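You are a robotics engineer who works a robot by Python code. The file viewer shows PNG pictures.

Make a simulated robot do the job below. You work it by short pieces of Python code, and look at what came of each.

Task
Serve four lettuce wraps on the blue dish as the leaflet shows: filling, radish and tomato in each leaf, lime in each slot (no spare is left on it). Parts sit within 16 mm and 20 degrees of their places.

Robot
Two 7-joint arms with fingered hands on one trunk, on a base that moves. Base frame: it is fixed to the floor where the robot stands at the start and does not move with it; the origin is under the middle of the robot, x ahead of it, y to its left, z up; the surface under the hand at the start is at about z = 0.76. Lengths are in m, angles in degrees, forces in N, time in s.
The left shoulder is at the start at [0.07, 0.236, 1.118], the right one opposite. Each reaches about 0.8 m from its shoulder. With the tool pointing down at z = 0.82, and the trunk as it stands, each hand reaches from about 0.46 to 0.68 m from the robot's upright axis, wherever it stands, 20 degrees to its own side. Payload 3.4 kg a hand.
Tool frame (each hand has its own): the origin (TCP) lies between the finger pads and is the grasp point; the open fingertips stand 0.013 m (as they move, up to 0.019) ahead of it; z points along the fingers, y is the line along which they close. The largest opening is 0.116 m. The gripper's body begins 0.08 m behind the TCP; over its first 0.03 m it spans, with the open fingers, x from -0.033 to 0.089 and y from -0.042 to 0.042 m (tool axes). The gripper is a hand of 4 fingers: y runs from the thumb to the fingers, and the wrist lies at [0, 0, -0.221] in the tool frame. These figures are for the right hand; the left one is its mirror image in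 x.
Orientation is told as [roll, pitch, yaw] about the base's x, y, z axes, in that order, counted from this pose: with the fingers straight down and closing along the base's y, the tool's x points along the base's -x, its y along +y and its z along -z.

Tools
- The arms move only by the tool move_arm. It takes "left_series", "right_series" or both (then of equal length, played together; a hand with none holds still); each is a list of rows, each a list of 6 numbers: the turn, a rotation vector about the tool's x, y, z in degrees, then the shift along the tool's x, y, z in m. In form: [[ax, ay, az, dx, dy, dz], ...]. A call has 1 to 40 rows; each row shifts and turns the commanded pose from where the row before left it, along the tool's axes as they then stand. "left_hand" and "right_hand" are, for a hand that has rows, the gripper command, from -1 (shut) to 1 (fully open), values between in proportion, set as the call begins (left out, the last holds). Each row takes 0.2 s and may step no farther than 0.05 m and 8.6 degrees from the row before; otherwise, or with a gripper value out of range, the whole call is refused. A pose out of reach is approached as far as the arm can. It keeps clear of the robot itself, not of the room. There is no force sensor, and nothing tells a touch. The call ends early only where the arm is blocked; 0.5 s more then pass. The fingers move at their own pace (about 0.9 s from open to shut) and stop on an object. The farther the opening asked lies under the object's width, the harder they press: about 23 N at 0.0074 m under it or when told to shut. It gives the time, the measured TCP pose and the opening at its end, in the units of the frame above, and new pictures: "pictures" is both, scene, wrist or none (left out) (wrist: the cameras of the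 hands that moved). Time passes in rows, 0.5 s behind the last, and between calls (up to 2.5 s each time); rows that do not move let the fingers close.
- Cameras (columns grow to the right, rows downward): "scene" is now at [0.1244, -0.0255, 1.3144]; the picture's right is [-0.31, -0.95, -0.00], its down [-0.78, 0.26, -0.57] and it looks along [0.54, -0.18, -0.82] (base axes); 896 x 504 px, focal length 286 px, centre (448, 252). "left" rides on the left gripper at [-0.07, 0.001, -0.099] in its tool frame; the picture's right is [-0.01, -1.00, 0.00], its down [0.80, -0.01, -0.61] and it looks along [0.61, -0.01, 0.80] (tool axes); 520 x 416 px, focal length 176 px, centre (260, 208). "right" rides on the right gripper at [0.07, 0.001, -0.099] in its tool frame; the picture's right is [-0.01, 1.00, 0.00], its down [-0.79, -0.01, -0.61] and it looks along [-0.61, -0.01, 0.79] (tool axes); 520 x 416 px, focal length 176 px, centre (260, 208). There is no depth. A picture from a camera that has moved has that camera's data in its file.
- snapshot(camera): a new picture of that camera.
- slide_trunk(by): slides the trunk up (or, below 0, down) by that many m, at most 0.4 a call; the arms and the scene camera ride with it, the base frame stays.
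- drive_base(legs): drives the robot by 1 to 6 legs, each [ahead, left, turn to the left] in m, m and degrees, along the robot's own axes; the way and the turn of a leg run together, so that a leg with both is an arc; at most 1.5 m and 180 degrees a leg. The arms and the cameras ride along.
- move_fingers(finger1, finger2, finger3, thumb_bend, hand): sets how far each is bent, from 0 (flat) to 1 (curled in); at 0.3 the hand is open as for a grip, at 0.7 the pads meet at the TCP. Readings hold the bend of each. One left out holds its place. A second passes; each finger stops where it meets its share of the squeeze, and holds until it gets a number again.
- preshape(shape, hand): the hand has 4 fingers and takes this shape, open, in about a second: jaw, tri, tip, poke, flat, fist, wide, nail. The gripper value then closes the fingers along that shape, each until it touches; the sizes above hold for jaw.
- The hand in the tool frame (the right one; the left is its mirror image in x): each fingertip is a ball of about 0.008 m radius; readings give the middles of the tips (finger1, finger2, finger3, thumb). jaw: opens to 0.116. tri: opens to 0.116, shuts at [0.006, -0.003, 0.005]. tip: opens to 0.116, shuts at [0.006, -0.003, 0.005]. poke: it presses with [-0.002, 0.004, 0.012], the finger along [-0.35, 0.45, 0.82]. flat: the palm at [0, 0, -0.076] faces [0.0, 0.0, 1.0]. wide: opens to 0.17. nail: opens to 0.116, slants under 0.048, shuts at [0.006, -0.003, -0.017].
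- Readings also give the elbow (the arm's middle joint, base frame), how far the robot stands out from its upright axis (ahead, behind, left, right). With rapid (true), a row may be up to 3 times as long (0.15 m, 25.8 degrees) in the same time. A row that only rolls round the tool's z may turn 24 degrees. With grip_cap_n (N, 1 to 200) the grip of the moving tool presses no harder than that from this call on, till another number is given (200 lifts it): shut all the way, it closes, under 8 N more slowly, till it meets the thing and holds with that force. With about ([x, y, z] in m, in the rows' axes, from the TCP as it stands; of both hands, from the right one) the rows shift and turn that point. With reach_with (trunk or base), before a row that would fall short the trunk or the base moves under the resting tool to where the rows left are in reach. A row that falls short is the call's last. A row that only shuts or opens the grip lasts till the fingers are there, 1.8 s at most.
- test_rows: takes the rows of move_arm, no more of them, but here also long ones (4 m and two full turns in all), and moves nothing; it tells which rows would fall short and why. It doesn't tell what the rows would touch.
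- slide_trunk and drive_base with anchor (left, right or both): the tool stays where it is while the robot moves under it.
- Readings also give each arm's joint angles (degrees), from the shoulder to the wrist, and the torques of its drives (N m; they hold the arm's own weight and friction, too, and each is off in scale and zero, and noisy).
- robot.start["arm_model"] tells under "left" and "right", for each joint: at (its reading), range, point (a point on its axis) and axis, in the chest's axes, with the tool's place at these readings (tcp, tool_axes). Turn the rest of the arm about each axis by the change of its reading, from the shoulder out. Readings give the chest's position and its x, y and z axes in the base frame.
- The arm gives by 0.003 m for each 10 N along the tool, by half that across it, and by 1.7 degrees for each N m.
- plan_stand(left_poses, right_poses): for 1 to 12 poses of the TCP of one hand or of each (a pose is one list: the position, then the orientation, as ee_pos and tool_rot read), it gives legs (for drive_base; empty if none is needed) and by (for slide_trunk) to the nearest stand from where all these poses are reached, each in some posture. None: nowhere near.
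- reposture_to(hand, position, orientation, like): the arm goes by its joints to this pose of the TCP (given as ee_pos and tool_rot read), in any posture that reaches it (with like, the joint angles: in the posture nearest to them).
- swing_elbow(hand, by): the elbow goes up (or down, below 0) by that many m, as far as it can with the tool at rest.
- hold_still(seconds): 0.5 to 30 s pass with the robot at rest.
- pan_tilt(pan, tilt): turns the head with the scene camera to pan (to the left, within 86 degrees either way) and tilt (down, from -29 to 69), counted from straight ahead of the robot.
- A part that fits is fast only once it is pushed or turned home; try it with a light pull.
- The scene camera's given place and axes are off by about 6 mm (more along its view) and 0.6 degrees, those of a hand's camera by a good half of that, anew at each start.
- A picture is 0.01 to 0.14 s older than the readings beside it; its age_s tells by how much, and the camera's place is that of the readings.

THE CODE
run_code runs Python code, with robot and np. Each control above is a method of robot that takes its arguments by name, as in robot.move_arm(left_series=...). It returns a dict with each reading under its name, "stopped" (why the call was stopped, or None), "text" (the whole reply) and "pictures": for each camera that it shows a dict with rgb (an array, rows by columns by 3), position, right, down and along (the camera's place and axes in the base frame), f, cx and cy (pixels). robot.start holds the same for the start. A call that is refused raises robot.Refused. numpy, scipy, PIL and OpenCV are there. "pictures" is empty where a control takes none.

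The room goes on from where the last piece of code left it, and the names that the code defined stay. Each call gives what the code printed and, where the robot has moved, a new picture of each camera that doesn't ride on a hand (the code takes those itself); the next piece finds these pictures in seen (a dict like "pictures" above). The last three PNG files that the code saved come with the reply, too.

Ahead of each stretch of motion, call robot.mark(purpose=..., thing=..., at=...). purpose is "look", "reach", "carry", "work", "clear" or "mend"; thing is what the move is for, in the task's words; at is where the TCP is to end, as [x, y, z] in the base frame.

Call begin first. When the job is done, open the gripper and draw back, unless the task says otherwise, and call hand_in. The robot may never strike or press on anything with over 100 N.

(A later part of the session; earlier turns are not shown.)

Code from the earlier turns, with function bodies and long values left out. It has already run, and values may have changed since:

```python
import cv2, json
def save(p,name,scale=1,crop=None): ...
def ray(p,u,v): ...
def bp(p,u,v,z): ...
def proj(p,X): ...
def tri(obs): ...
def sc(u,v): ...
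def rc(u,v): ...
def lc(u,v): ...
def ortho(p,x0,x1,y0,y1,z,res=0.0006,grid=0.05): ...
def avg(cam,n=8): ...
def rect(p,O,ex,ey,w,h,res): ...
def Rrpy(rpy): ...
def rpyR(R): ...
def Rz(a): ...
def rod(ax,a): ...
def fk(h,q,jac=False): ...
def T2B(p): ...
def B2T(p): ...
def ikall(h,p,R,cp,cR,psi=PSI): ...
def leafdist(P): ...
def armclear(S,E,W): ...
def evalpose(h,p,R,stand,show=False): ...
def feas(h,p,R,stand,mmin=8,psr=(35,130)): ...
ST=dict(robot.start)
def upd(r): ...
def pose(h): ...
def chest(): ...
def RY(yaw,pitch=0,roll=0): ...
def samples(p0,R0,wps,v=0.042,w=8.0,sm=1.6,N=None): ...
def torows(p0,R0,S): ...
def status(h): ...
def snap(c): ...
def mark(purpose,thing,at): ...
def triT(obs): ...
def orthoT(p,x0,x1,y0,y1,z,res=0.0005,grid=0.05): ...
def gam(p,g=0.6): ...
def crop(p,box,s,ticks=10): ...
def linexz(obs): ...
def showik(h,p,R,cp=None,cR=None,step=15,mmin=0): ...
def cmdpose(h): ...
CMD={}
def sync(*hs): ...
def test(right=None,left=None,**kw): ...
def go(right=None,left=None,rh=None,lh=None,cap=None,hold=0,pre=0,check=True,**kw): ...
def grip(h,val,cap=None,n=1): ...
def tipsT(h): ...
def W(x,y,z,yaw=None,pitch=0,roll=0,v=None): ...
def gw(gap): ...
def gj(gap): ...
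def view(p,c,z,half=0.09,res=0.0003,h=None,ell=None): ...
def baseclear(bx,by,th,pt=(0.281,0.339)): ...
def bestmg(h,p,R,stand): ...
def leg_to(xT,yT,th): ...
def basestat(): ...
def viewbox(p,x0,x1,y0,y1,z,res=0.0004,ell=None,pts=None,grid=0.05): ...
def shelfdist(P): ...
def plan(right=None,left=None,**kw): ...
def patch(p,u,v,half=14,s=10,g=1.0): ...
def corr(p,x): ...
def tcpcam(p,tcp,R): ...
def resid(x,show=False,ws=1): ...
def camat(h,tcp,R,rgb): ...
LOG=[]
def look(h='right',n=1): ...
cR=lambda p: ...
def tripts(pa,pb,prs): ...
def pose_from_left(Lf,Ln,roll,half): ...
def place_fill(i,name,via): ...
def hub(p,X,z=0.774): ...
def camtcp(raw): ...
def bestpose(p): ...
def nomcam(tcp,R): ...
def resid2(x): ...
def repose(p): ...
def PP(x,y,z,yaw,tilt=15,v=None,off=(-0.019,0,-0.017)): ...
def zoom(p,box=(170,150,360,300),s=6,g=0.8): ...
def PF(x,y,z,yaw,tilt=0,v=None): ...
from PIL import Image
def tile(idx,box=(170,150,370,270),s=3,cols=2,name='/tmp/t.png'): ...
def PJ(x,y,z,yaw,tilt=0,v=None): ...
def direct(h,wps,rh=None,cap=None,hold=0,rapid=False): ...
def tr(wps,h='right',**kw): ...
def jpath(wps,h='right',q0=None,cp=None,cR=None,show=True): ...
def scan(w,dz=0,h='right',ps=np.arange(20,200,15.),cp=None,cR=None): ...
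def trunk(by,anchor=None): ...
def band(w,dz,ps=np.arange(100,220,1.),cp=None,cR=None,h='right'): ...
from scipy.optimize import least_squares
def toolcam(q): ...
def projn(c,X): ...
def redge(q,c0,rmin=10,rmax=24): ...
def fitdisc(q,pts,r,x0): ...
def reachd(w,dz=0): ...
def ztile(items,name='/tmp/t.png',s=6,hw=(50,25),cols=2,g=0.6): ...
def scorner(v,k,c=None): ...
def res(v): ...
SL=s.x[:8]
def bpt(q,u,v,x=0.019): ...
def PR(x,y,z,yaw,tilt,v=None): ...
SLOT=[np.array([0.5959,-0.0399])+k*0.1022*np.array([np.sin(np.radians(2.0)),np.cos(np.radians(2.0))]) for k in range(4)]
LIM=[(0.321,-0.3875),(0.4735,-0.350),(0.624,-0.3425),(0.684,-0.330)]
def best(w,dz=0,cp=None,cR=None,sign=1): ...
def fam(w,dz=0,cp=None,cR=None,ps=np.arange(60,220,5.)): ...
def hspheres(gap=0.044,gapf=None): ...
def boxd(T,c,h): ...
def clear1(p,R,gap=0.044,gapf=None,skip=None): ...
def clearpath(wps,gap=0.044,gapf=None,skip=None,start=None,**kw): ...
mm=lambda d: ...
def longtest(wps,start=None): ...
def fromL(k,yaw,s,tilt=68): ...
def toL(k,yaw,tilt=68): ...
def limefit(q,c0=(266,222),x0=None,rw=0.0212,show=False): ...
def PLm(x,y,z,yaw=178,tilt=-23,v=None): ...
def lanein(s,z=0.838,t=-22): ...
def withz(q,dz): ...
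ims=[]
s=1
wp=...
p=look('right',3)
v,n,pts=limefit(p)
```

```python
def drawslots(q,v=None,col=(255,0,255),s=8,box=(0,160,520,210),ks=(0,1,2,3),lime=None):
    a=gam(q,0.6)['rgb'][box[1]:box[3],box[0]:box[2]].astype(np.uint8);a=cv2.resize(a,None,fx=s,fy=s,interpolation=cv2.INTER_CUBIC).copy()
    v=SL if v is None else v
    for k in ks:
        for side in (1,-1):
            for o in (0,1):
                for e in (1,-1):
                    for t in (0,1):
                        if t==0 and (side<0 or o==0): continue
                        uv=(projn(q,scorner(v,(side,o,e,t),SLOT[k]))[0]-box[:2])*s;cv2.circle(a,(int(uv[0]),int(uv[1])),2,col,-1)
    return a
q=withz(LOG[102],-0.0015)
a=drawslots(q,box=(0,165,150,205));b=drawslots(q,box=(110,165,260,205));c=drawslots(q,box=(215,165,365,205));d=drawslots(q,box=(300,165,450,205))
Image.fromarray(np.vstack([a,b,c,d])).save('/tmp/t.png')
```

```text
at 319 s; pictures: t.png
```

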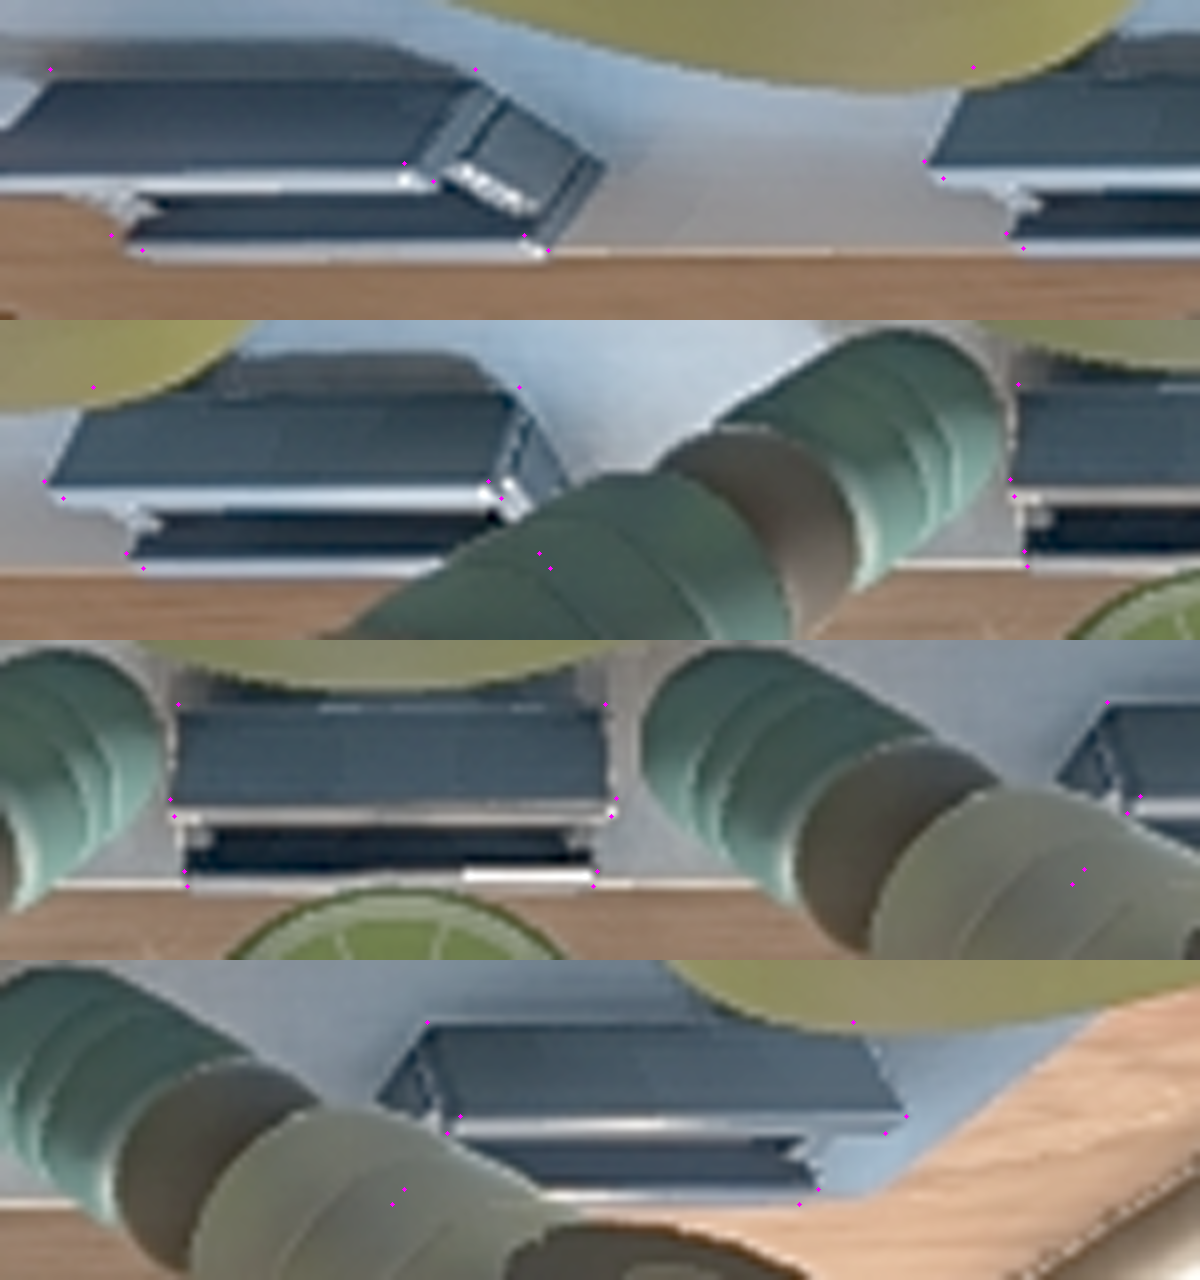

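```python
def lowedge(v,t=0.0073):
    n=np.array([np.sin(v[3]),0,-np.cos(v[3])]);d=np.array([np.cos(v[3]),0,np.sin(v[3])])
    return v[:3]-t/2*n+0.0225*d
LOFF=lowedge(v);print(LOFF)
go(right=[PLm(0.599,0.0622,0.7882,178,-26,v=0.005)],w=3)
p=look('right',2); save(gam(p,0.7),'/tmp/r.png',2)
v,n,pts=limefit(p)
q=withz(p,-0.0015)
Image.fromarray(np.vstack([drawslots(q,box=(0,170,150,210)),drawslots(q,box=(190,170,340,260)),drawslots(q,box=(300,170,450,210))])).save('/tmp/t.png')
print('low edge',B2T(CMD['right'][0]+CMD['right'][1]@lowedge(v)).round(4))
```

```text
[-0.01264996 -0.00048919  0.02795403]
R T=[0.6232, 0.0625, 0.8048] rpyT=[-0.4, -26.1, 178.3] gap=0.0421 q=[46, 62, -71, 78, -84, 82, -40] psi=93 elbowT=[0.534, -0.151, 1.138] clear=0.144 chestT=[0.104, 0.097, 1.237] t=320.4
   err mm [ 0.6  1.6 -3. ]
cam place - cmd, mm [ 0.6  0.4 -2.1]
lime top centre [-19.9  -0.5   6.4] tilt [61.1 -0.9] n 72 med 0.1
low edge [0.5994 0.0622 0.7881]
at 320 s; pictures: scene, r.png, t.png
```

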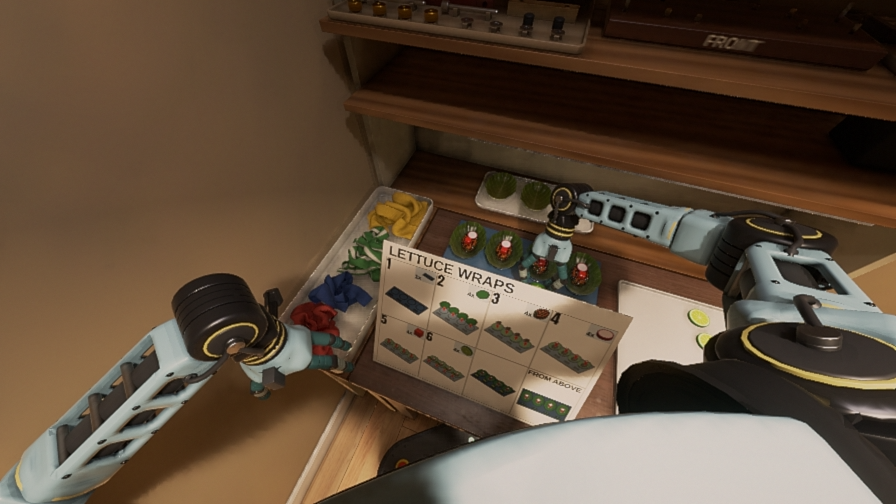

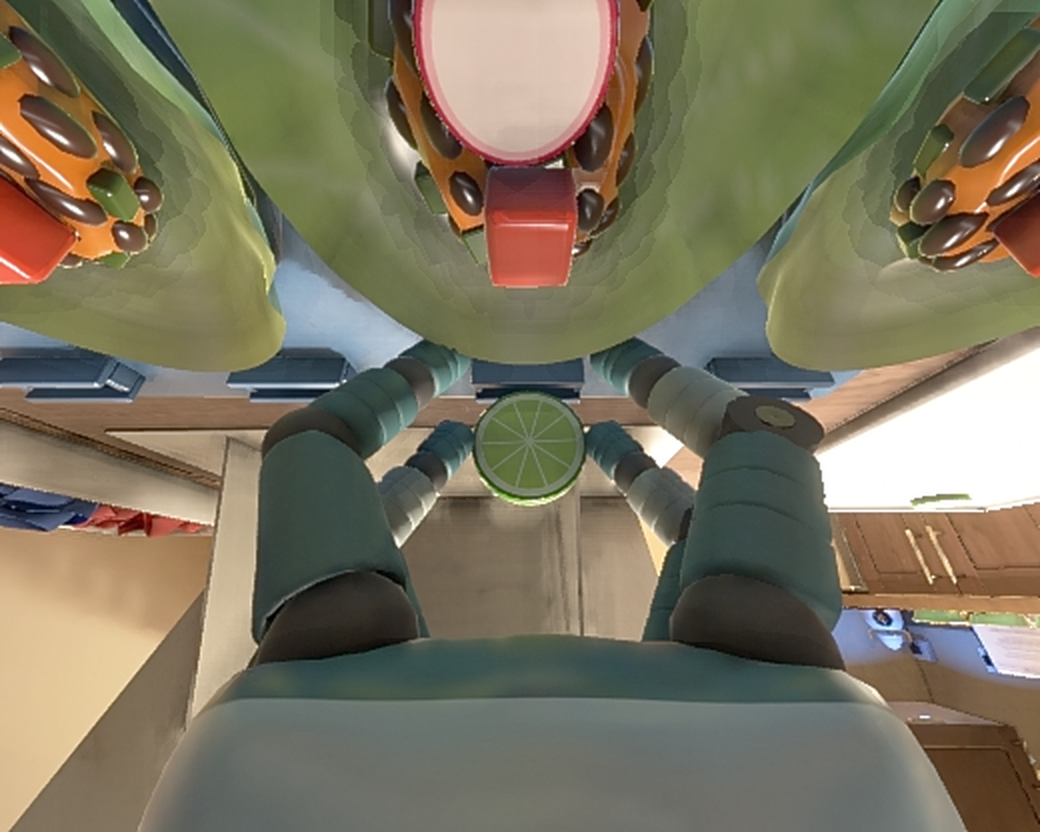

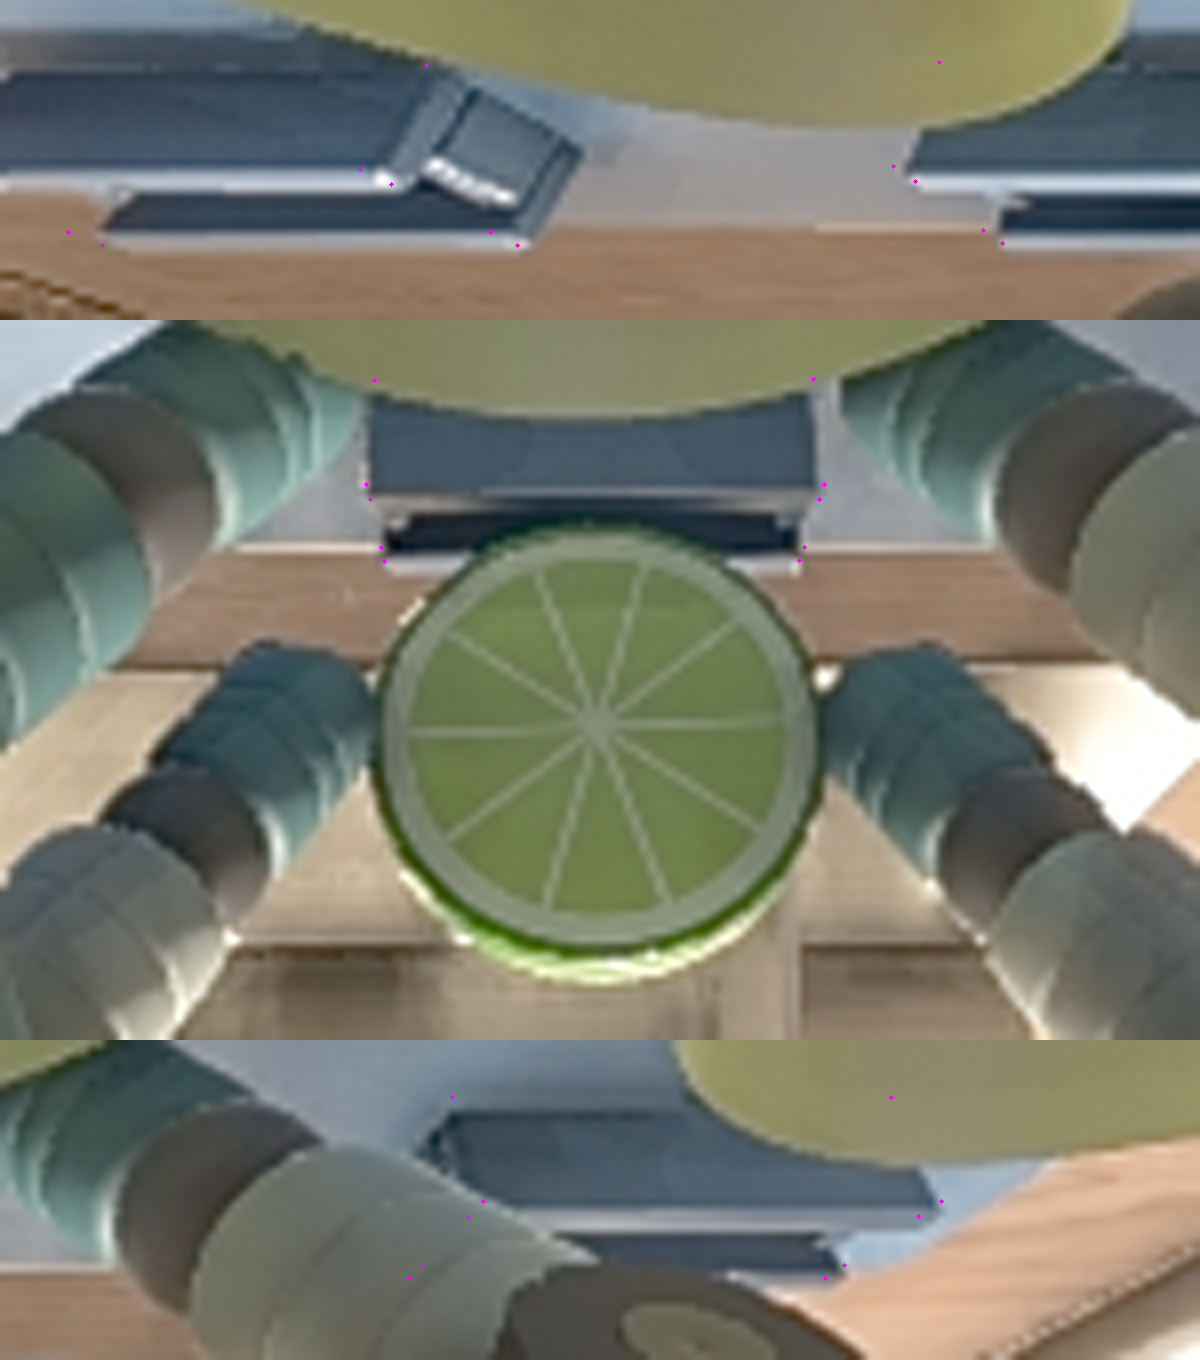

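```python
LOFF=lowedge(v)
direct('right',[PLm(0.5986,0.0622,0.7872,178,-26),PLm(0.5986,0.0622,0.784,178,-26),PLm(0.5987,0.0622,0.780,178,-26),PLm(0.5988,0.0622,0.7765,178,-26)])
p=look('right',2); save(gam(p,0.7),'/tmp/r.png',2)
v,n,pts=limefit(p)
q=withz(p,-0.0015)
Image.fromarray(drawslots(q,box=(190,170,340,260))).save('/tmp/t.png')
print('low edge',B2T(CMD['right'][0]+CMD['right'][1]@lowedge(v)).round(4),ST['right_bend'])
```

```text
R T=[0.6213, 0.0624, 0.7952] rpyT=[-0.4, -25.9, 178.2] gap=0.0389 q=[46, 60, -72, 76, -84, 80, -41] psi=94 elbowT=[0.54, -0.148, 1.133] clear=0.143 chestT=[0.104, 0.097, 1.237] t=321.7
   err mm [-0.7  1.4 -1. ] tips [[0.0192, 0.0257, 0.004], [-0.0191, 0.0262, 0.0047], [-0.02, -0.0276, 0.0044], [0.0181, -0.0261, 0.0043]]
cam place - cmd, mm [-0.5  0.8 -2.6]
lime top centre [-16.2  -2.6  -3.5] tilt [ 78.6 -20.9] n 68 med 1.15
low edge [0.5998 0.0643 0.7856] [0.58, 0.57, 0.56, 0.57]
at 322 s; pictures: scene, r.png, t.png
```

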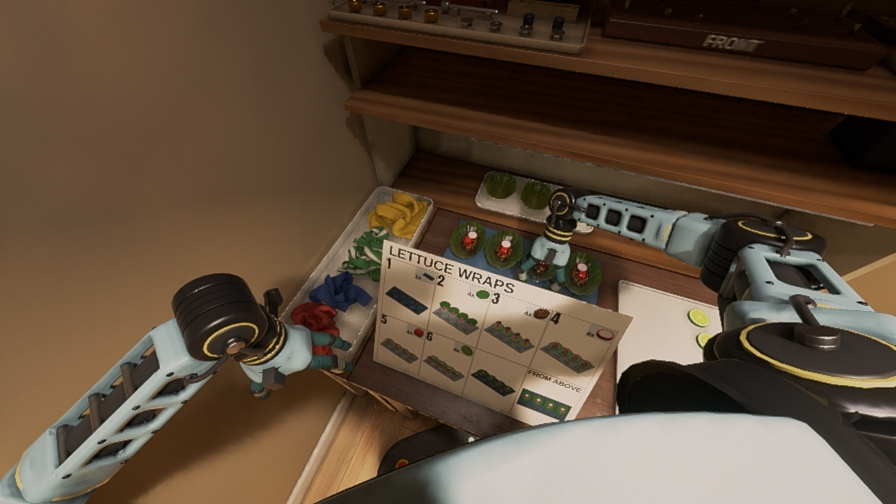

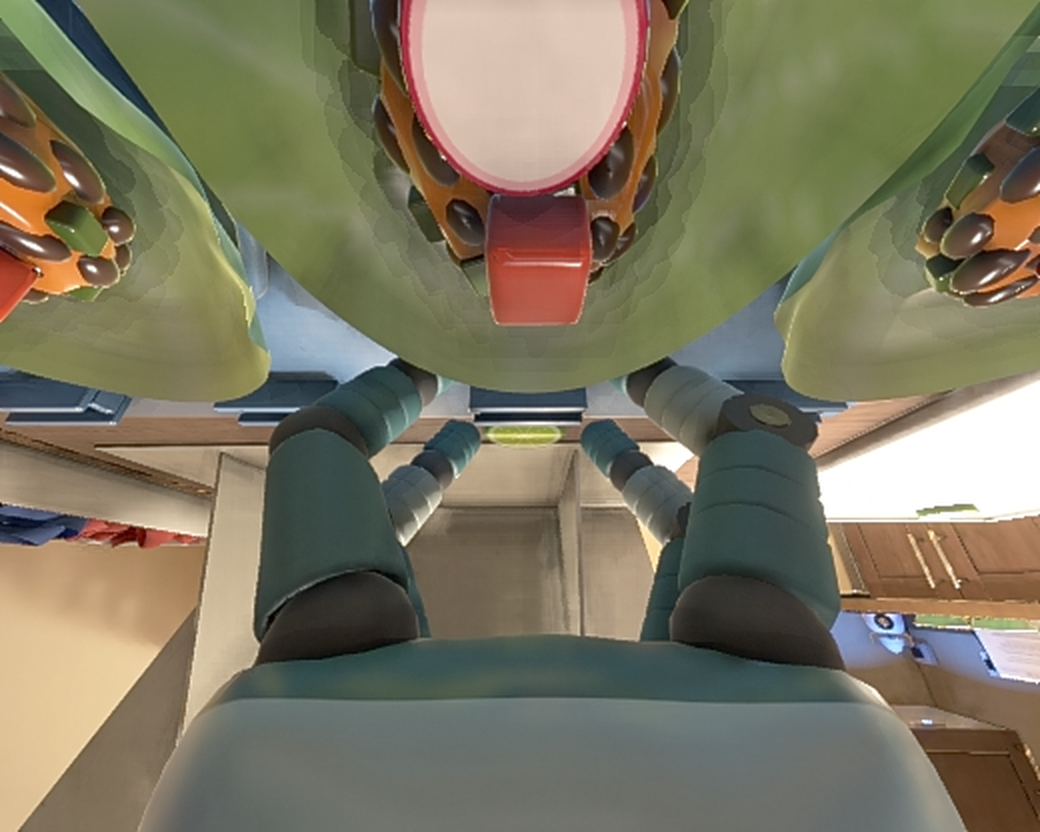

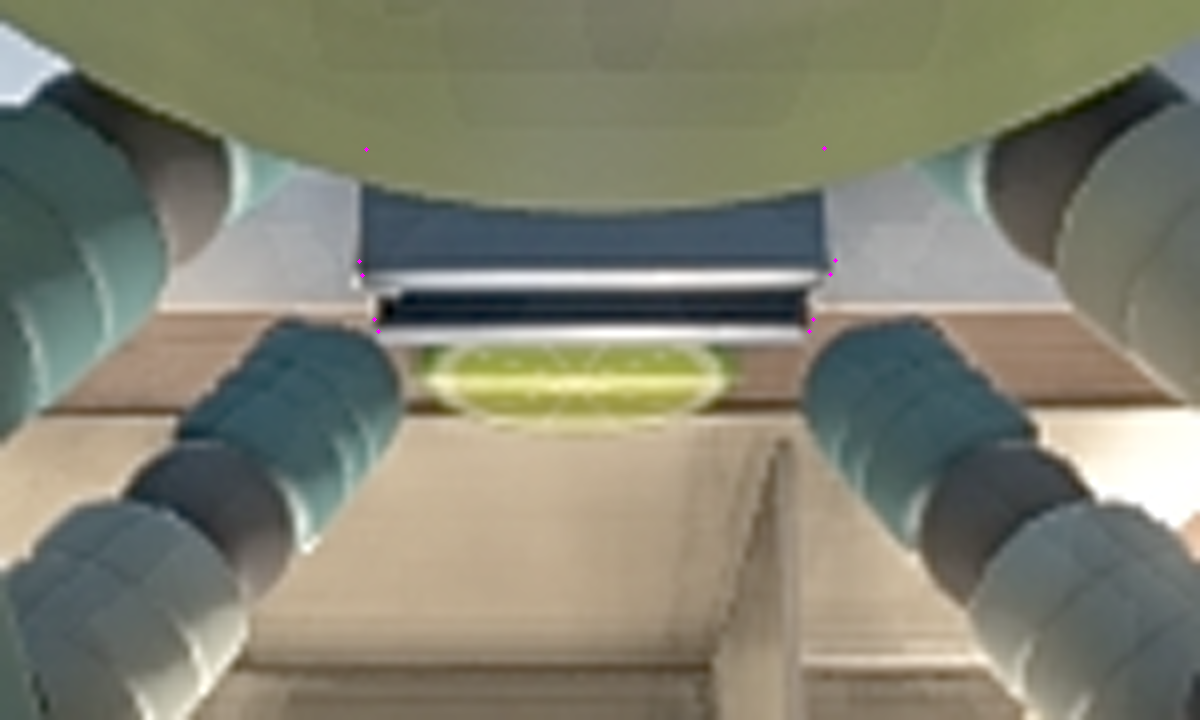

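```python
q=withz(LOG[104],-0.0015)
for z in (0.7675,): print('lime',B2T(bp(q,190+577/8,170+383/8,z)).round(4),'left',B2T(bp(q,190+415/8,170+383/8,z)).round(4),'right',B2T(bp(q,190+737/8,170+383/8,z)).round(4))
ims=[viewbox(gam(withz(LOG[i],-0.0015),0.7),0.40,0.62,-0.07,0.20,z,res=0.0005,grid=0.02) for i,z in ((104,0.765),(89,0.763),(101,0.763),(56,0.763))]
Image.fromarray(np.vstack([np.hstack(ims[:2]),np.hstack(ims[2:])]).astype(np.uint8)).save('/tmp/v.png')
ztile([(98,(351,144)),(99,(360,130)),(80,(463,290)),(101,(445,260)),(75,(254,248)),(78,(400,230))],hw=(36,22),s=8,g=0.8)
```

```text
lime [0.5373 0.0657 0.7675] left [0.5383 0.0898 0.7675] right [0.5363 0.0419 0.7675]
at 322 s; pictures: v.png, t.png
```

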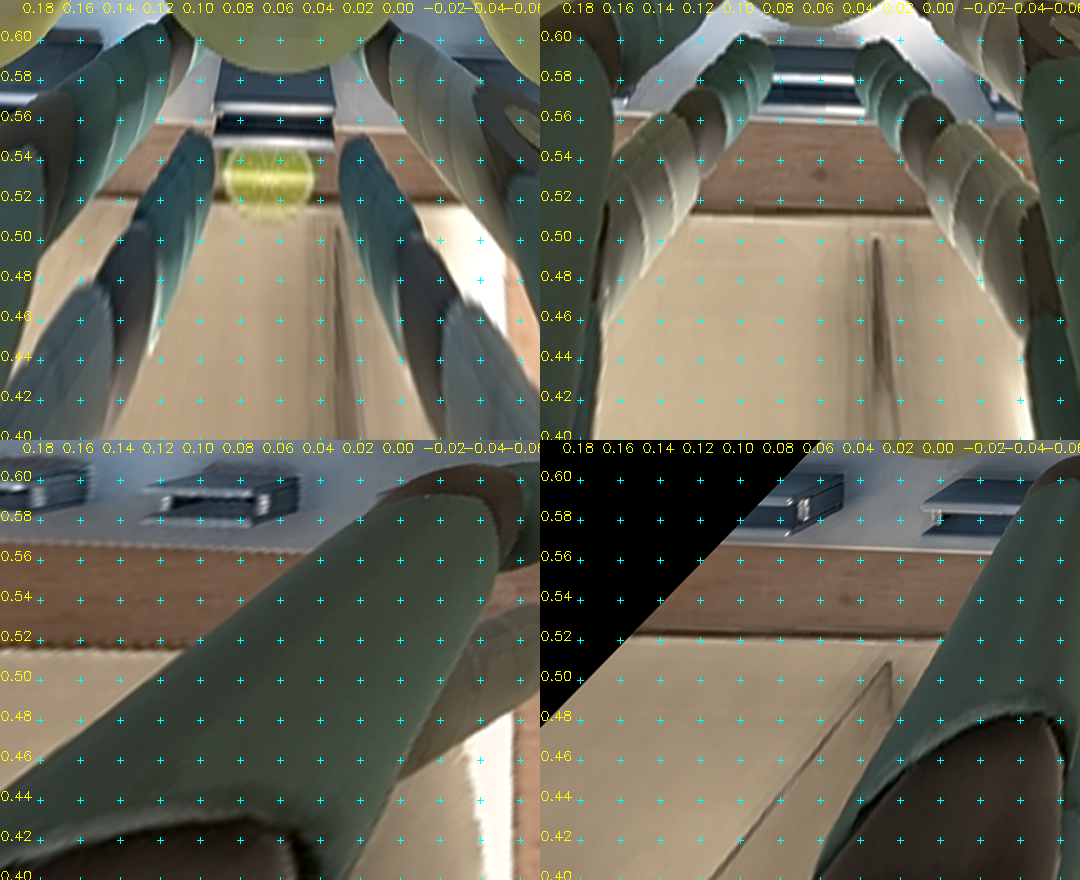

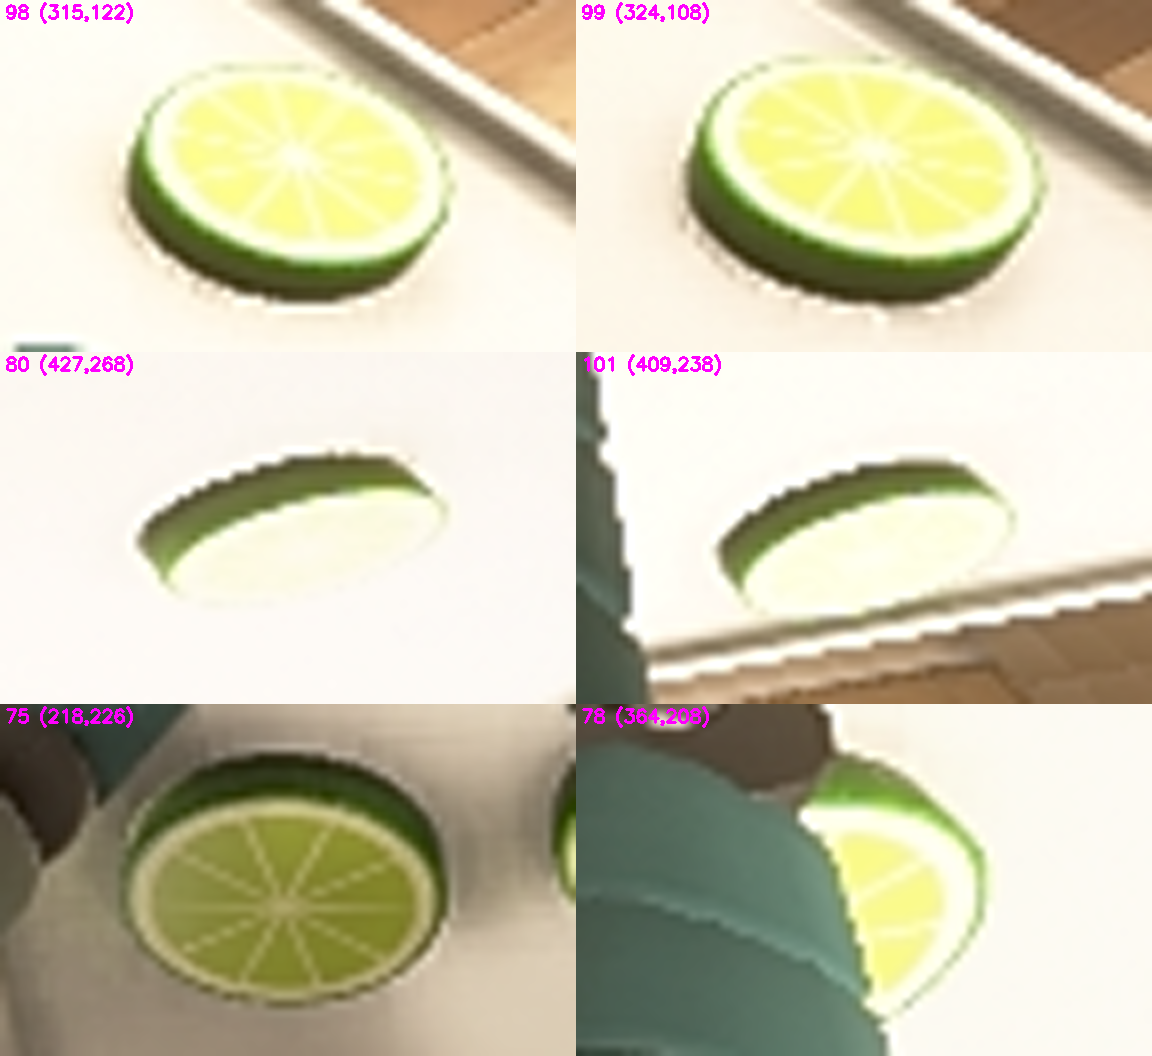

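```python
def lum(q): 
    a=q['rgb'].astype(np.float32);return a
def samp(img,uv): return cv2.remap(img,(uv[...,0]-0.5).astype(np.float32),(uv[...,1]-0.5).astype(np.float32),cv2.INTER_CUBIC)
def frame(v):
    n=np.array([np.sin(v[3])*np.cos(v[4]),np.sin(v[4]),-np.cos(v[3])*np.cos(v[4])]);d=np.array([np.cos(v[3]),0,np.sin(v[3])]);return n,d,np.cross(n,d)
def polar(c,img,C,e1,e2,rr,th):
    X=C+rr[None,:,None]*(np.cos(th)[:,None,None]*e1+np.sin(th)[:,None,None]*e2)
    return samp(img,projn(c,X.reshape(-1,3)).reshape(len(th),len(rr),2))
def edges(c,img,C,e1,e2):
    """radii (m) of the pale ring's inner and outer edge, per direction"""
    rr=np.arange(0.014,0.026,0.00005);th=np.radians(np.arange(0,360,4.));P=polar(c,img,C,e1,e2,rr,th);B=P[...,2];out=[]
    for k in range(len(th)):
        b=B[k];m=(rr>0.0185)&(rr<0.0207);j=np.where(m)[0][b[m].argmax()];top=b[j];lo=np.median(b[(rr>0.015)&(rr<0.017)])
        i=j
        while i>0 and b[i]>(top+lo)/2: i-=1
        g=P[k,:,0]+P[k,:,2];gt=g[j];e=j+np.argmin(g[j:j+70]);o=j
        while o<e and g[o]>(gt+g[e])/2: o+=1
        out.append((th[k],rr[i],rr[o],top-lo))
    return np.array(out)
def ringfit(c,img,v,rm,it=3,fix=None):
    v=v.copy()
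    for _ in range(it):
        n,d,e=frame(v);E=edges(c,img,v[:3],d,e);E=E[E[:,3]>0.6*np.median(E[:,3])];r=(E[:,1]+E[:,2])/2
        X=v[:3]+r[:,None]*(np.cos(E[:,:1])*d+np.sin(E[:,:1])*e);D=X-c['position']
        def res(w):
            n,_,_=frame(w);t=((w[:3]-c['position'])@n)/(D@n);return 1000*(np.linalg.norm(c['position']+t[:,None]*D-w[:3],axis=1)-rm)
        s=least_squares(res,v,loss='cauchy',f_scale=0.15,x_scale=[1e-3]*3+[0.02]*2);v=s.x
    return v,np.median(E[:,1]),np.median(E[:,2]),np.median(np.abs(s.fun))
for i in (99,100,101,102,103):
    v,ri,ro,e=ringfit(toolcam(LOG[i]),lum(LOG[i]),np.array([-0.02,-0.0005,0.006,np.radians(64),0]),0.0197)
    print(i,(1000*v[:3]).round(2),np.degrees(v[3:]).round(1),'ri %.2f ro %.2f'%(1000*ri,1000*ro),round(e,2))
# the same lime, flat on the tray, seen from known heights: ring mid radius for top z=0.7727
for i,k,dz in ((98,1,-0.0015),(99,1,-0.0015),(86,1,-0.002),(90,2,-0.002),(81,3,-0.0015),(53,3,0),(54,3,0),(71,0,0.001),(59,0,0),(101,2,-0.0015)):
    q=withz(LOG[i],dz);C=T2B([*LIM[k],0.7727])
    for _ in range(4):
        E=edges(q,lum(q),C,np.array([1.,0,0]),np.array([0,1.,0]));E=E[E[:,3]>0.6*np.median(E[:,3])];r=(E[:,1]+E[:,2])/2
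        s=least_squares(lambda w:1000*(w[0]+w[1]*np.cos(E[:,0])+w[2]*np.sin(E[:,0])-r),[0.02,0,0],loss='cauchy',f_scale=0.15,x_scale=1e-3);C=C+[s.x[1],s.x[2],0]
    print(i,'lime',k+1,B2T(C).round(4),'rm %.2f'%(1000*s.x[0]),'ri %.2f ro %.2f'%(1000*np.median(E[:,1]),1000*np.median(E[:,2])),'cam',B2T(q['position']).round(3))
```

```text
99 [-17.8    0.28   3.15] [68.1 -0.7] ri 18.25 ro 21.15 0.07
100 [-18.95  -0.71   4.62] [65.9 -0.9] ri 18.30 ro 21.10 0.05
101 [-19.06  -0.57   5.18] [64.  -0.7] ri 18.40 ro 21.00 0.05
102 [-18.93  -0.53   5.29] [61.2 -0.9] ri 18.40 ro 21.05 0.05
103 [-18.98  -0.52   5.37] [60.6 -0.9] ri 18.35 ro 21.07 0.04
98 lime 2 [ 0.4741 -0.35    0.7727] rm 20.09 ri 18.55 ro 21.60 cam [ 0.51  -0.302  0.917]
99 lime 2 [ 0.4734 -0.3502  0.7727] rm 20.19 ri 18.65 ro 21.65 cam [ 0.51  -0.302  0.897]
86 lime 2 [ 0.4742 -0.3495  0.7727] rm 19.91 ri 18.60 ro 21.25 cam [ 0.548 -0.406  0.894]
90 lime 3 [ 0.6228 -0.3427  0.7727] rm 19.85 ri 18.45 ro 21.25 cam [ 0.576 -0.431  0.894]
81 lime 4 [ 0.6846 -0.3304  0.7727] rm 19.92 ri 18.60 ro 21.15 cam [ 0.726 -0.355  0.894]
53 lime 4 [ 0.685  -0.3314  0.7727] rm 20.21 ri 18.65 ro 21.75 cam [ 0.709 -0.223  0.899]
54 lime 4 [ 0.6852 -0.3301  0.7727] rm 20.15 ri 18.60 ro 21.70 cam [ 0.689 -0.23   0.877]
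71 lime 1 [ 0.3188 -0.3907  0.7727] rm 19.69 ri 18.15 ro 21.25 cam [ 0.279 -0.476  0.879]
59 lime 1 [ 0.3221 -0.387   0.7727] rm 20.12 ri 18.55 ro 21.70 cam [ 0.341 -0.465  0.899]
101 lime 3 [ 0.6235 -0.3447  0.7727] rm 20.32 ri 18.65 ro 21.90 cam [ 0.674 -0.227  0.931]
at 322 s; pictures: none, as the robot has not moved
```

```python
cp0,cR0=chest()
LX=(0.547,0.066)
ONTRAY=[0,2,3]
for yaw in (-2,15,30):
    for t in (45,52,58,62):
        print(yaw,t,{k:float(v) for k,v in mm(clear1(*PR(*LX,0.768,yaw,t),0.054)).items() if k in('floor','leaf','slot','shelf','leaflet')})
scan(PR(*LX,0.768,-2,55),ps=np.arange(30,180,15.))
print();scan(PR(*LX,0.768,20,52),ps=np.arange(30,180,15.))
for yaw,t in ((190,-25),(185,-28),(178,-28)):
    print(yaw,t,{k:float(v) for k,v in mm(clear1(*PJ(*LX,0.768,yaw,t),0.054)).items() if k in('floor','leaf','slot','shelf','leaflet')})
```

```text
-2 45 {'floor': 0.0, 'leaf': 25.9, 'slot': 15.2, 'leaflet': 3.8, 'shelf': 95.6}
-2 52 {'floor': 0.0, 'leaf': 13.9, 'slot': 12.0, 'leaflet': 7.6, 'shelf': 109.7}
-2 58 {'floor': 0.0, 'leaf': 3.6, 'slot': 10.0, 'leaflet': 11.2, 'shelf': 126.3}
-2 62 {'floor': 0.0, 'leaf': -3.4, 'slot': 8.5, 'leaflet': 13.6, 'shelf': 139.1}
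15 45 {'floor': 0.0, 'leaf': 21.4, 'slot': 8.5, 'leaflet': -3.1, 'shelf': 97.2}
15 52 {'floor': 0.0, 'leaf': 10.9, 'slot': 4.9, 'leaflet': 0.7, 'shelf': 110.6}
15 58 {'floor': -1.5, 'leaf': 1.0, 'slot': 0.4, 'leaflet': 4.1, 'shelf': 126.7}
15 62 {'floor': -2.8, 'leaf': -5.5, 'slot': -2.5, 'leaflet': 6.5, 'shelf': 139.2}
30 45 {'floor': -0.9, 'leaf': 17.9, 'slot': -3.1, 'leaflet': -8.0, 'shelf': 102.8}
30 52 {'floor': -2.3, 'leaf': 9.4, 'slot': -5.8, 'leaflet': -5.4, 'shelf': 114.5}
30 58 {'floor': -3.6, 'leaf': 2.8, 'slot': -7.9, 'leaflet': -2.3, 'shelf': 129.2}
30 62 {'floor': -4.5, 'leaf': -0.7, 'slot': -10.2, 'leaflet': -0.1, 'shelf': 140.8}
  psi 60.0 [25, 38, -32, 55, 83, -112, -50] mg 3 cl 0.053 elb [ 0.49 -0.09  1.04]
  psi 75.0 [31, 43, -49, 55, 96, -105, -50] mg 10 cl 0.074 elb [ 0.51 -0.1   1.06]
  psi 90.0 [40, 47, -69, 55, 109, -99, -51] mg 16 cl 0.093 elb [ 0.53 -0.1   1.08]
  psi 105.0 [50, 48, -90, 55, 123, -93, -54] mg 22 cl 0.111 elb [ 0.54 -0.09  1.11]
  psi 120.0 [61, 47, -111, 55, 136, -88, -58] mg 27 cl 0.128 elb [ 0.55 -0.08  1.13]
  psi 135.0 [70, 43, -130, 55, 150, -84, -64] mg 14 cl 0.143 elb [ 0.56 -0.06  1.14]
  psi 150.0 [76, 38, -147, 55, 164, -82, -70] mg -0 cl 0.152 elb [ 0.57 -0.03  1.16]
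  psi 60.0 [25, 38, -32, 55, -97, 112, 130] mg 3 cl 0.053 elb [ 0.49 -0.09  1.04]
  psi 75.0 [31, 43, -49, 55, -84, 105, 130] mg 10 cl 0.074 elb [ 0.51 -0.1   1.06]
  psi 90.0 [40, 47, -69, 55, -71, 99, 129] mg 16 cl 0.093 elb [ 0.53 -0.1   1.08]
  psi 105.0 [50, 48, -90, 55, -57, 93, 126] mg 22 cl 0.111 elb [ 0.54 -0.09  1.11]
  psi 120.0 [61, 47, -111, 55, -44, 88, 122] mg 27 cl 0.128 elb [ 0.55 -0.08  1.13]
  psi 135.0 [70, 43, -130, 55, -30, 84, 116] mg 17 cl 0.143 elb [ 0.56 -0.06  1.14]
  psi 150.0 [76, 38, -147, 55, -16, 82, 110] mg -0 cl 0.152 elb [ 0.57 -0.03  1.16]

  psi 60.0 [31, 34, -41, 56, 72, -117, -62] mg -2 cl 0.039 elb [ 0.5  -0.07  1.04]
  psi 75.0 [38, 39, -59, 56, 86, -110, -60] mg 5 cl 0.066 elb [ 0.52 -0.07  1.07]
  psi 90.0 [47, 42, -78, 56, 99, -103, -60] mg 12 cl 0.093 elb [ 0.53 -0.07  1.09]
  psi 105.0 [57, 42, -97, 56, 112, -97, -62] mg 18 cl 0.115 elb [ 0.55 -0.06  1.11]
  psi 120.0 [66, 40, -117, 56, 126, -91, -66] mg 24 cl 0.133 elb [ 0.56 -0.04  1.13]
  psi 135.0 [74, 36, -134, 56, 139, -86, -70] mg 13 cl 0.145 elb [ 0.56 -0.02  1.15]
  psi 60.0 [31, 34, -41, 56, -108, 117, 118] mg -2 cl 0.039 elb [ 0.5  -0.07  1.04]
  psi 75.0 [38, 39, -59, 56, -94, 110, 120] mg 5 cl 0.066 elb [ 0.52 -0.07  1.07]
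  psi 90.0 [47, 42, -78, 56, -81, 103, 120] mg 12 cl 0.093 elb [ 0.53 -0.07  1.09]
  psi 105.0 [57, 42, -97, 56, -68, 97, 118] mg 18 cl 0.115 elb [ 0.55 -0.06  1.11]
  psi 120.0 [66, 40, -117, 56, -54, 91, 114] mg 24 cl 0.133 elb [ 0.56 -0.04  1.13]
  psi 135.0 [74, 36, -134, 56, -41, 86, 110] mg 13 cl 0.145 elb [ 0.56 -0.02  1.15]
190 -25 {'floor': 0.0, 'leaf': 16.6, 'slot': 21.1, 'leaflet': -8.0, 'shelf': 101.3}
185 -28 {'floor': 0.0, 'leaf': 10.9, 'slot': 24.0, 'leaflet': -5.8, 'shelf': 95.5}
178 -28 {'floor': 0.0, 'leaf': 10.9, 'slot': 24.5, 'leaflet': -4.1, 'shelf': 95.3}
at 322 s; pictures: none, as the robot has not moved
```

```python
P0,R0_=CMD['right'];print('pinch now',B2T(P0+R0_@np.array([-0.019,0,0.005])).round(4))
wp=[PR(0.596,0.0622,0.812,178,-24,v=0.01),PR(0.588,0.0622,0.836,170,-14,v=0.02),PR(0.595,0.06,0.845,135,-4),PR(0.595,0.06,0.845,90,5),PR(0.58,0.063,0.83,45,27),PR(0.56,0.066,0.812,10,45),PR(0.551,0.066,0.792,-2,50,v=0.015)]
print(clearpath(wp,0.054,w=8.4))
print(longtest(wp+[PR(0.547,0.066,0.767,-2,50)]+wp[::-1]))
S=samples(*CMD['right'],wp,w=8.4);jpath(S[::3]);
```

```text
pinch now [0.6027 0.0616 0.8   ]
({'floor': (7, 0), 'rim': (144, 0), 'lime': (303, 0), 'leaf': (4, 0), 'slot': (13, 0), 'stand': (1000, 0), 'leaflet': (14, 26), 'shelf': (23, 2)}, 27)
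every row is in reach
[47, 61, -73, 77, -84, 80, -40] step 2 psi 94 mg 35 elbowT [ 0.537 -0.147  1.136]
[45, 74, -72, 100, -92, 72, -17] step 23 psi 96 mg 43 elbowT [ 0.524 -0.195  1.171]
[42, 80, -70, 110, -100, 67, 13] step 30 psi 98 mg 34 elbowT [ 0.513 -0.216  1.188]
[44, 81, -72, 115, -107, 68, 44] step 31 psi 98 mg 29 elbowT [ 0.511 -0.219  1.193]
[44, 79, -72, 117, -111, 73, 72] step 29 psi 96 mg 27 elbowT [ 0.514 -0.213  1.187]
[44, 71, -69, 111, -109, 86, 94] step 22 psi 90 mg 29 elbowT [ 0.526 -0.187  1.161]
[45, 63, -69, 100, -103, 96, 113] step 19 psi 86 mg 19 elbowT [ 0.535 -0.155  1.138]
[43, 57, -66, 87, -92, 100, 125] step 14 psi 84 mg 15 elbowT [ 0.535 -0.135  1.12 ]
[38, 54, -61, 73, -80, 100, 134] step 13 psi 84 mg 15 elbowT [ 0.528 -0.129  1.102]
at 322 s; pictures: scene
```

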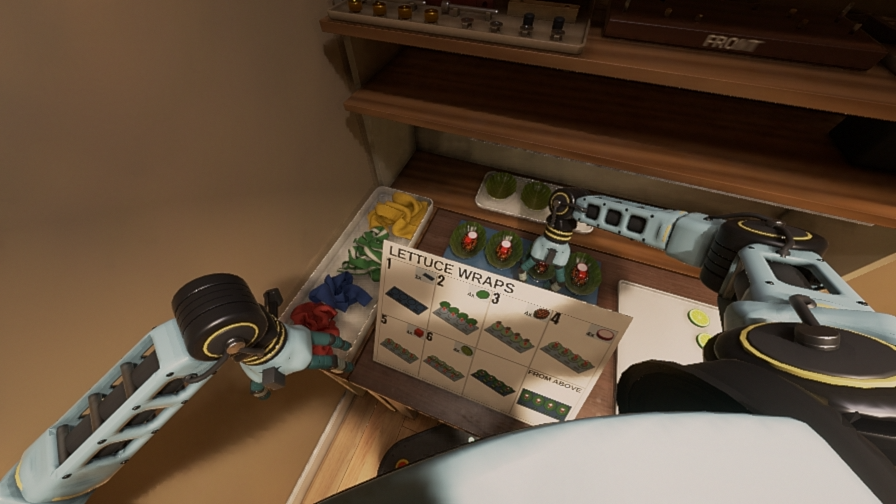

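```python
mark('mend','lime slice',PR(0.547,0.066,0.768,-2,50)[0])
go(right=wp[:4],rh=gj(0.054),w=8.4)
p=look('right',4); save(gam(p,0.7),'/tmp/r.png',2)
Image.fromarray(viewbox(gam(withz(p,-0.0015),0.7),0.49,0.67,-0.08,0.12,0.7715,res=0.00018,grid=0.01).astype(np.uint8)).save('/tmp/v.png')
```

```text
R T=[0.5972, 0.0414, 0.851] rpyT=[0.1, 5.1, 90.0] gap=0.0537 q=[41, 78, -69, 117, -112, 76, 79] psi=95 elbowT=[0.514, -0.212, 1.184] clear=0.129 chestT=[0.103, 0.096, 1.237] t=325.7
   err mm [ 2.2 -0.1 -0.6]
cam place - cmd, mm [ 1.6 -0.3 -2.1]
at 326 s; pictures: scene, r.png, v.png
```

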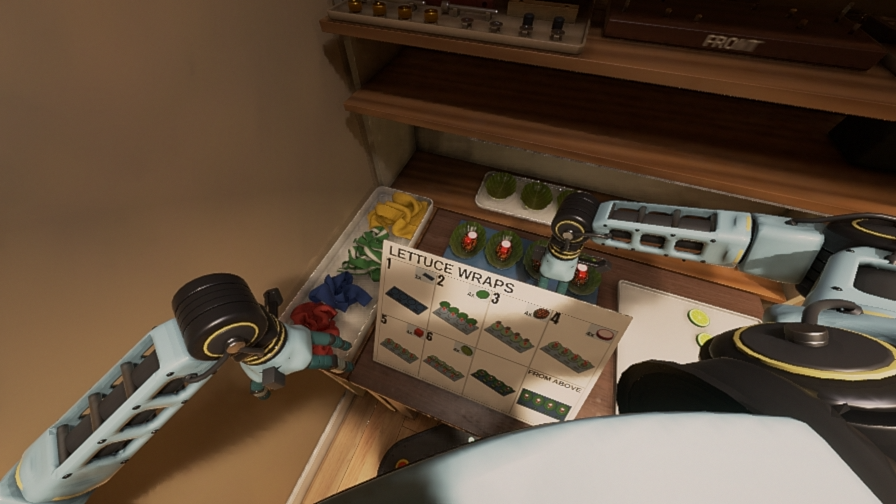

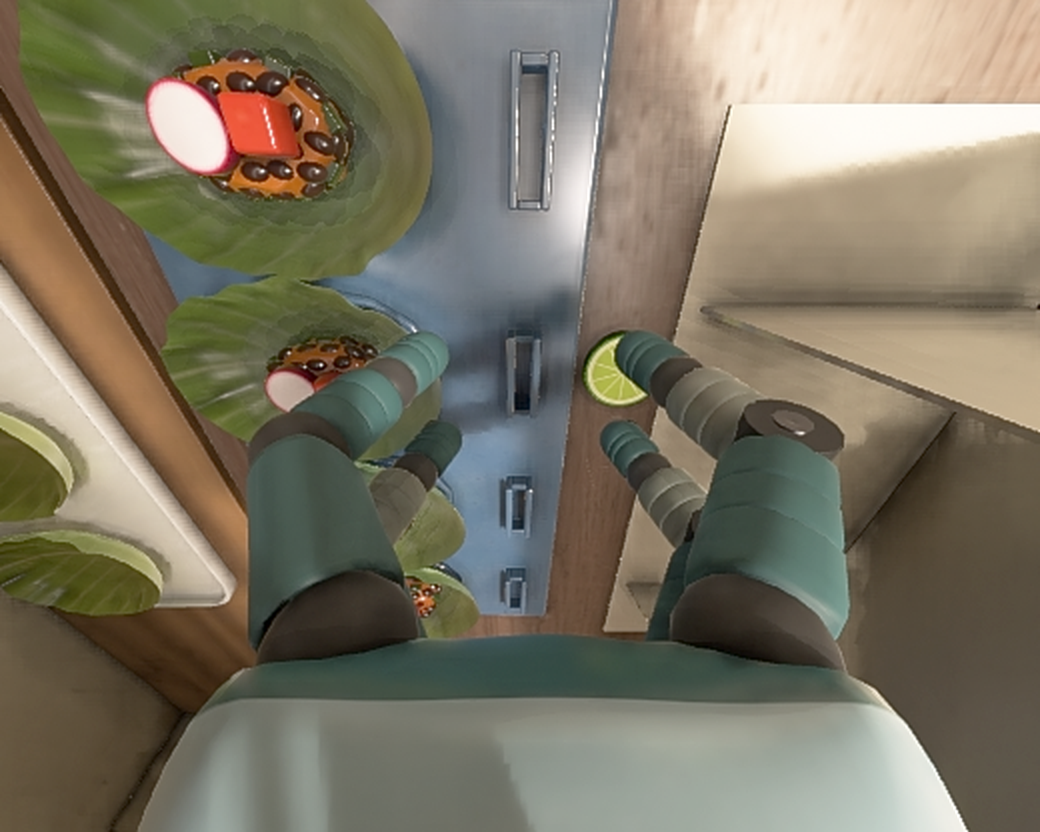

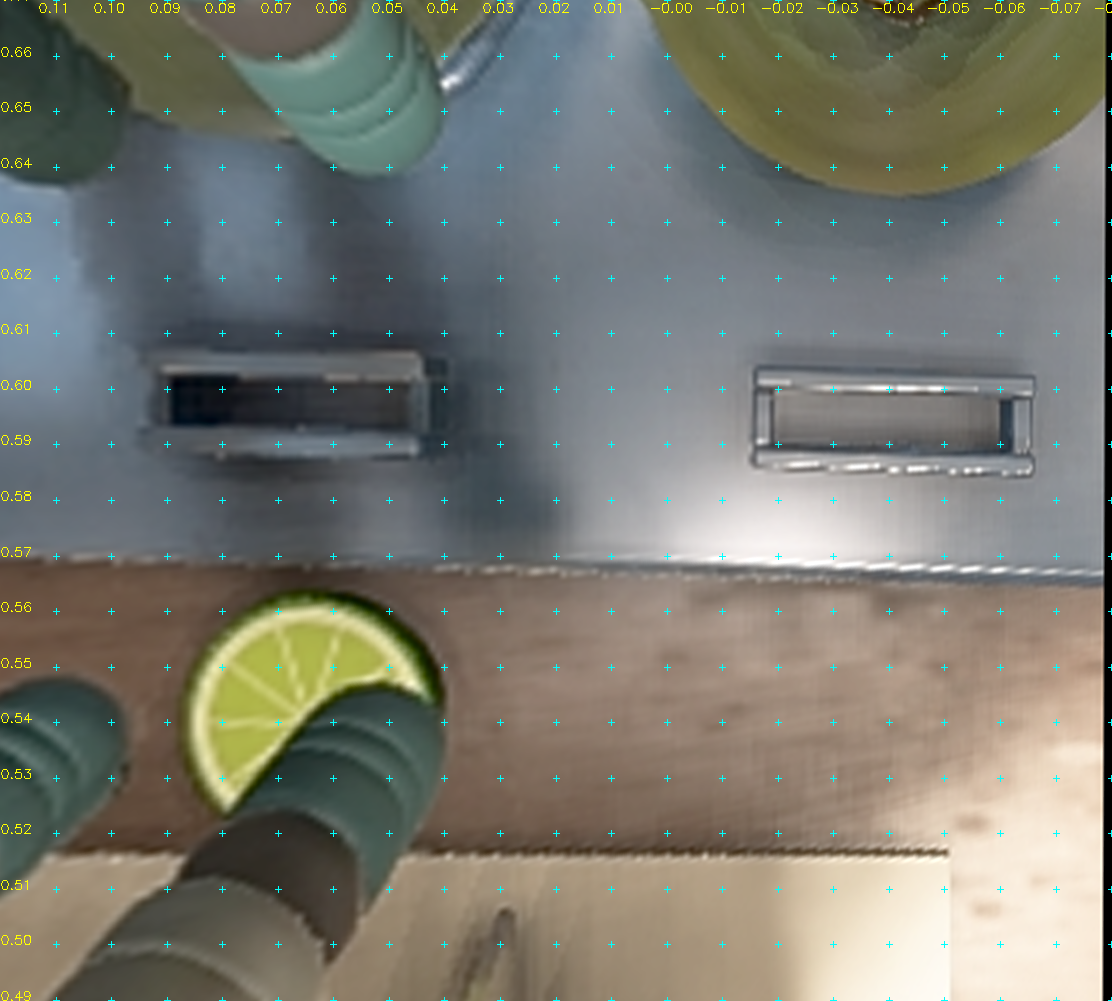

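```python
wp=[PR(0.578,0.063,0.83,45,27),PR(0.555,0.066,0.812,10,45),PR(0.543,0.067,0.79,-2,49,v=0.015)]
print(clearpath(wp,0.054,w=8.4),mm(clear1(*PR(0.540,0.067,0.7675,-2,49),0.054)))
go(right=wp,w=8.4)
p=look('right',3); save(gam(p,0.7),'/tmp/r.png',2)
Image.fromarray(view(gam(withz(p,-0.0015),0.7),(0.54,0.067),0.767,half=0.05,res=0.000125,ell=[(0.54,0.067,0.0225,0.0225,0)]).astype(np.uint8)).save('/tmp/v.png')
```

```text
({'floor': (22, 13), 'rim': (148, 13), 'lime': (323, 13), 'leaf': (29, 2), 'slot': (28, 13), 'stand': (1000, 0), 'leaflet': (5, 13), 'shelf': (42, 8)}, 14) {'floor': np.float64(-0.5), 'rim': np.float64(143.1), 'lime': np.float64(321.4), 'leaf': np.float64(22.7), 'slot': np.float64(16.9), 'stand': 1000, 'leaflet': np.float64(-1.1), 'shelf': np.float64(105.0)}
R T=[0.5342, 0.0685, 0.8066] rpyT=[-0.1, 49.3, -2.1] gap=0.0538 q=[36, 55, -64, 72, -74, 95, 138] psi=87 elbowT=[0.52, -0.134, 1.098] clear=0.108 chestT=[0.103, 0.097, 1.238] t=329.1
   err mm [-0.1  1.2 -1. ]
cam place - cmd, mm [-0.3  1.5 -1. ]
at 329 s; pictures: scene, r.png, v.png
```

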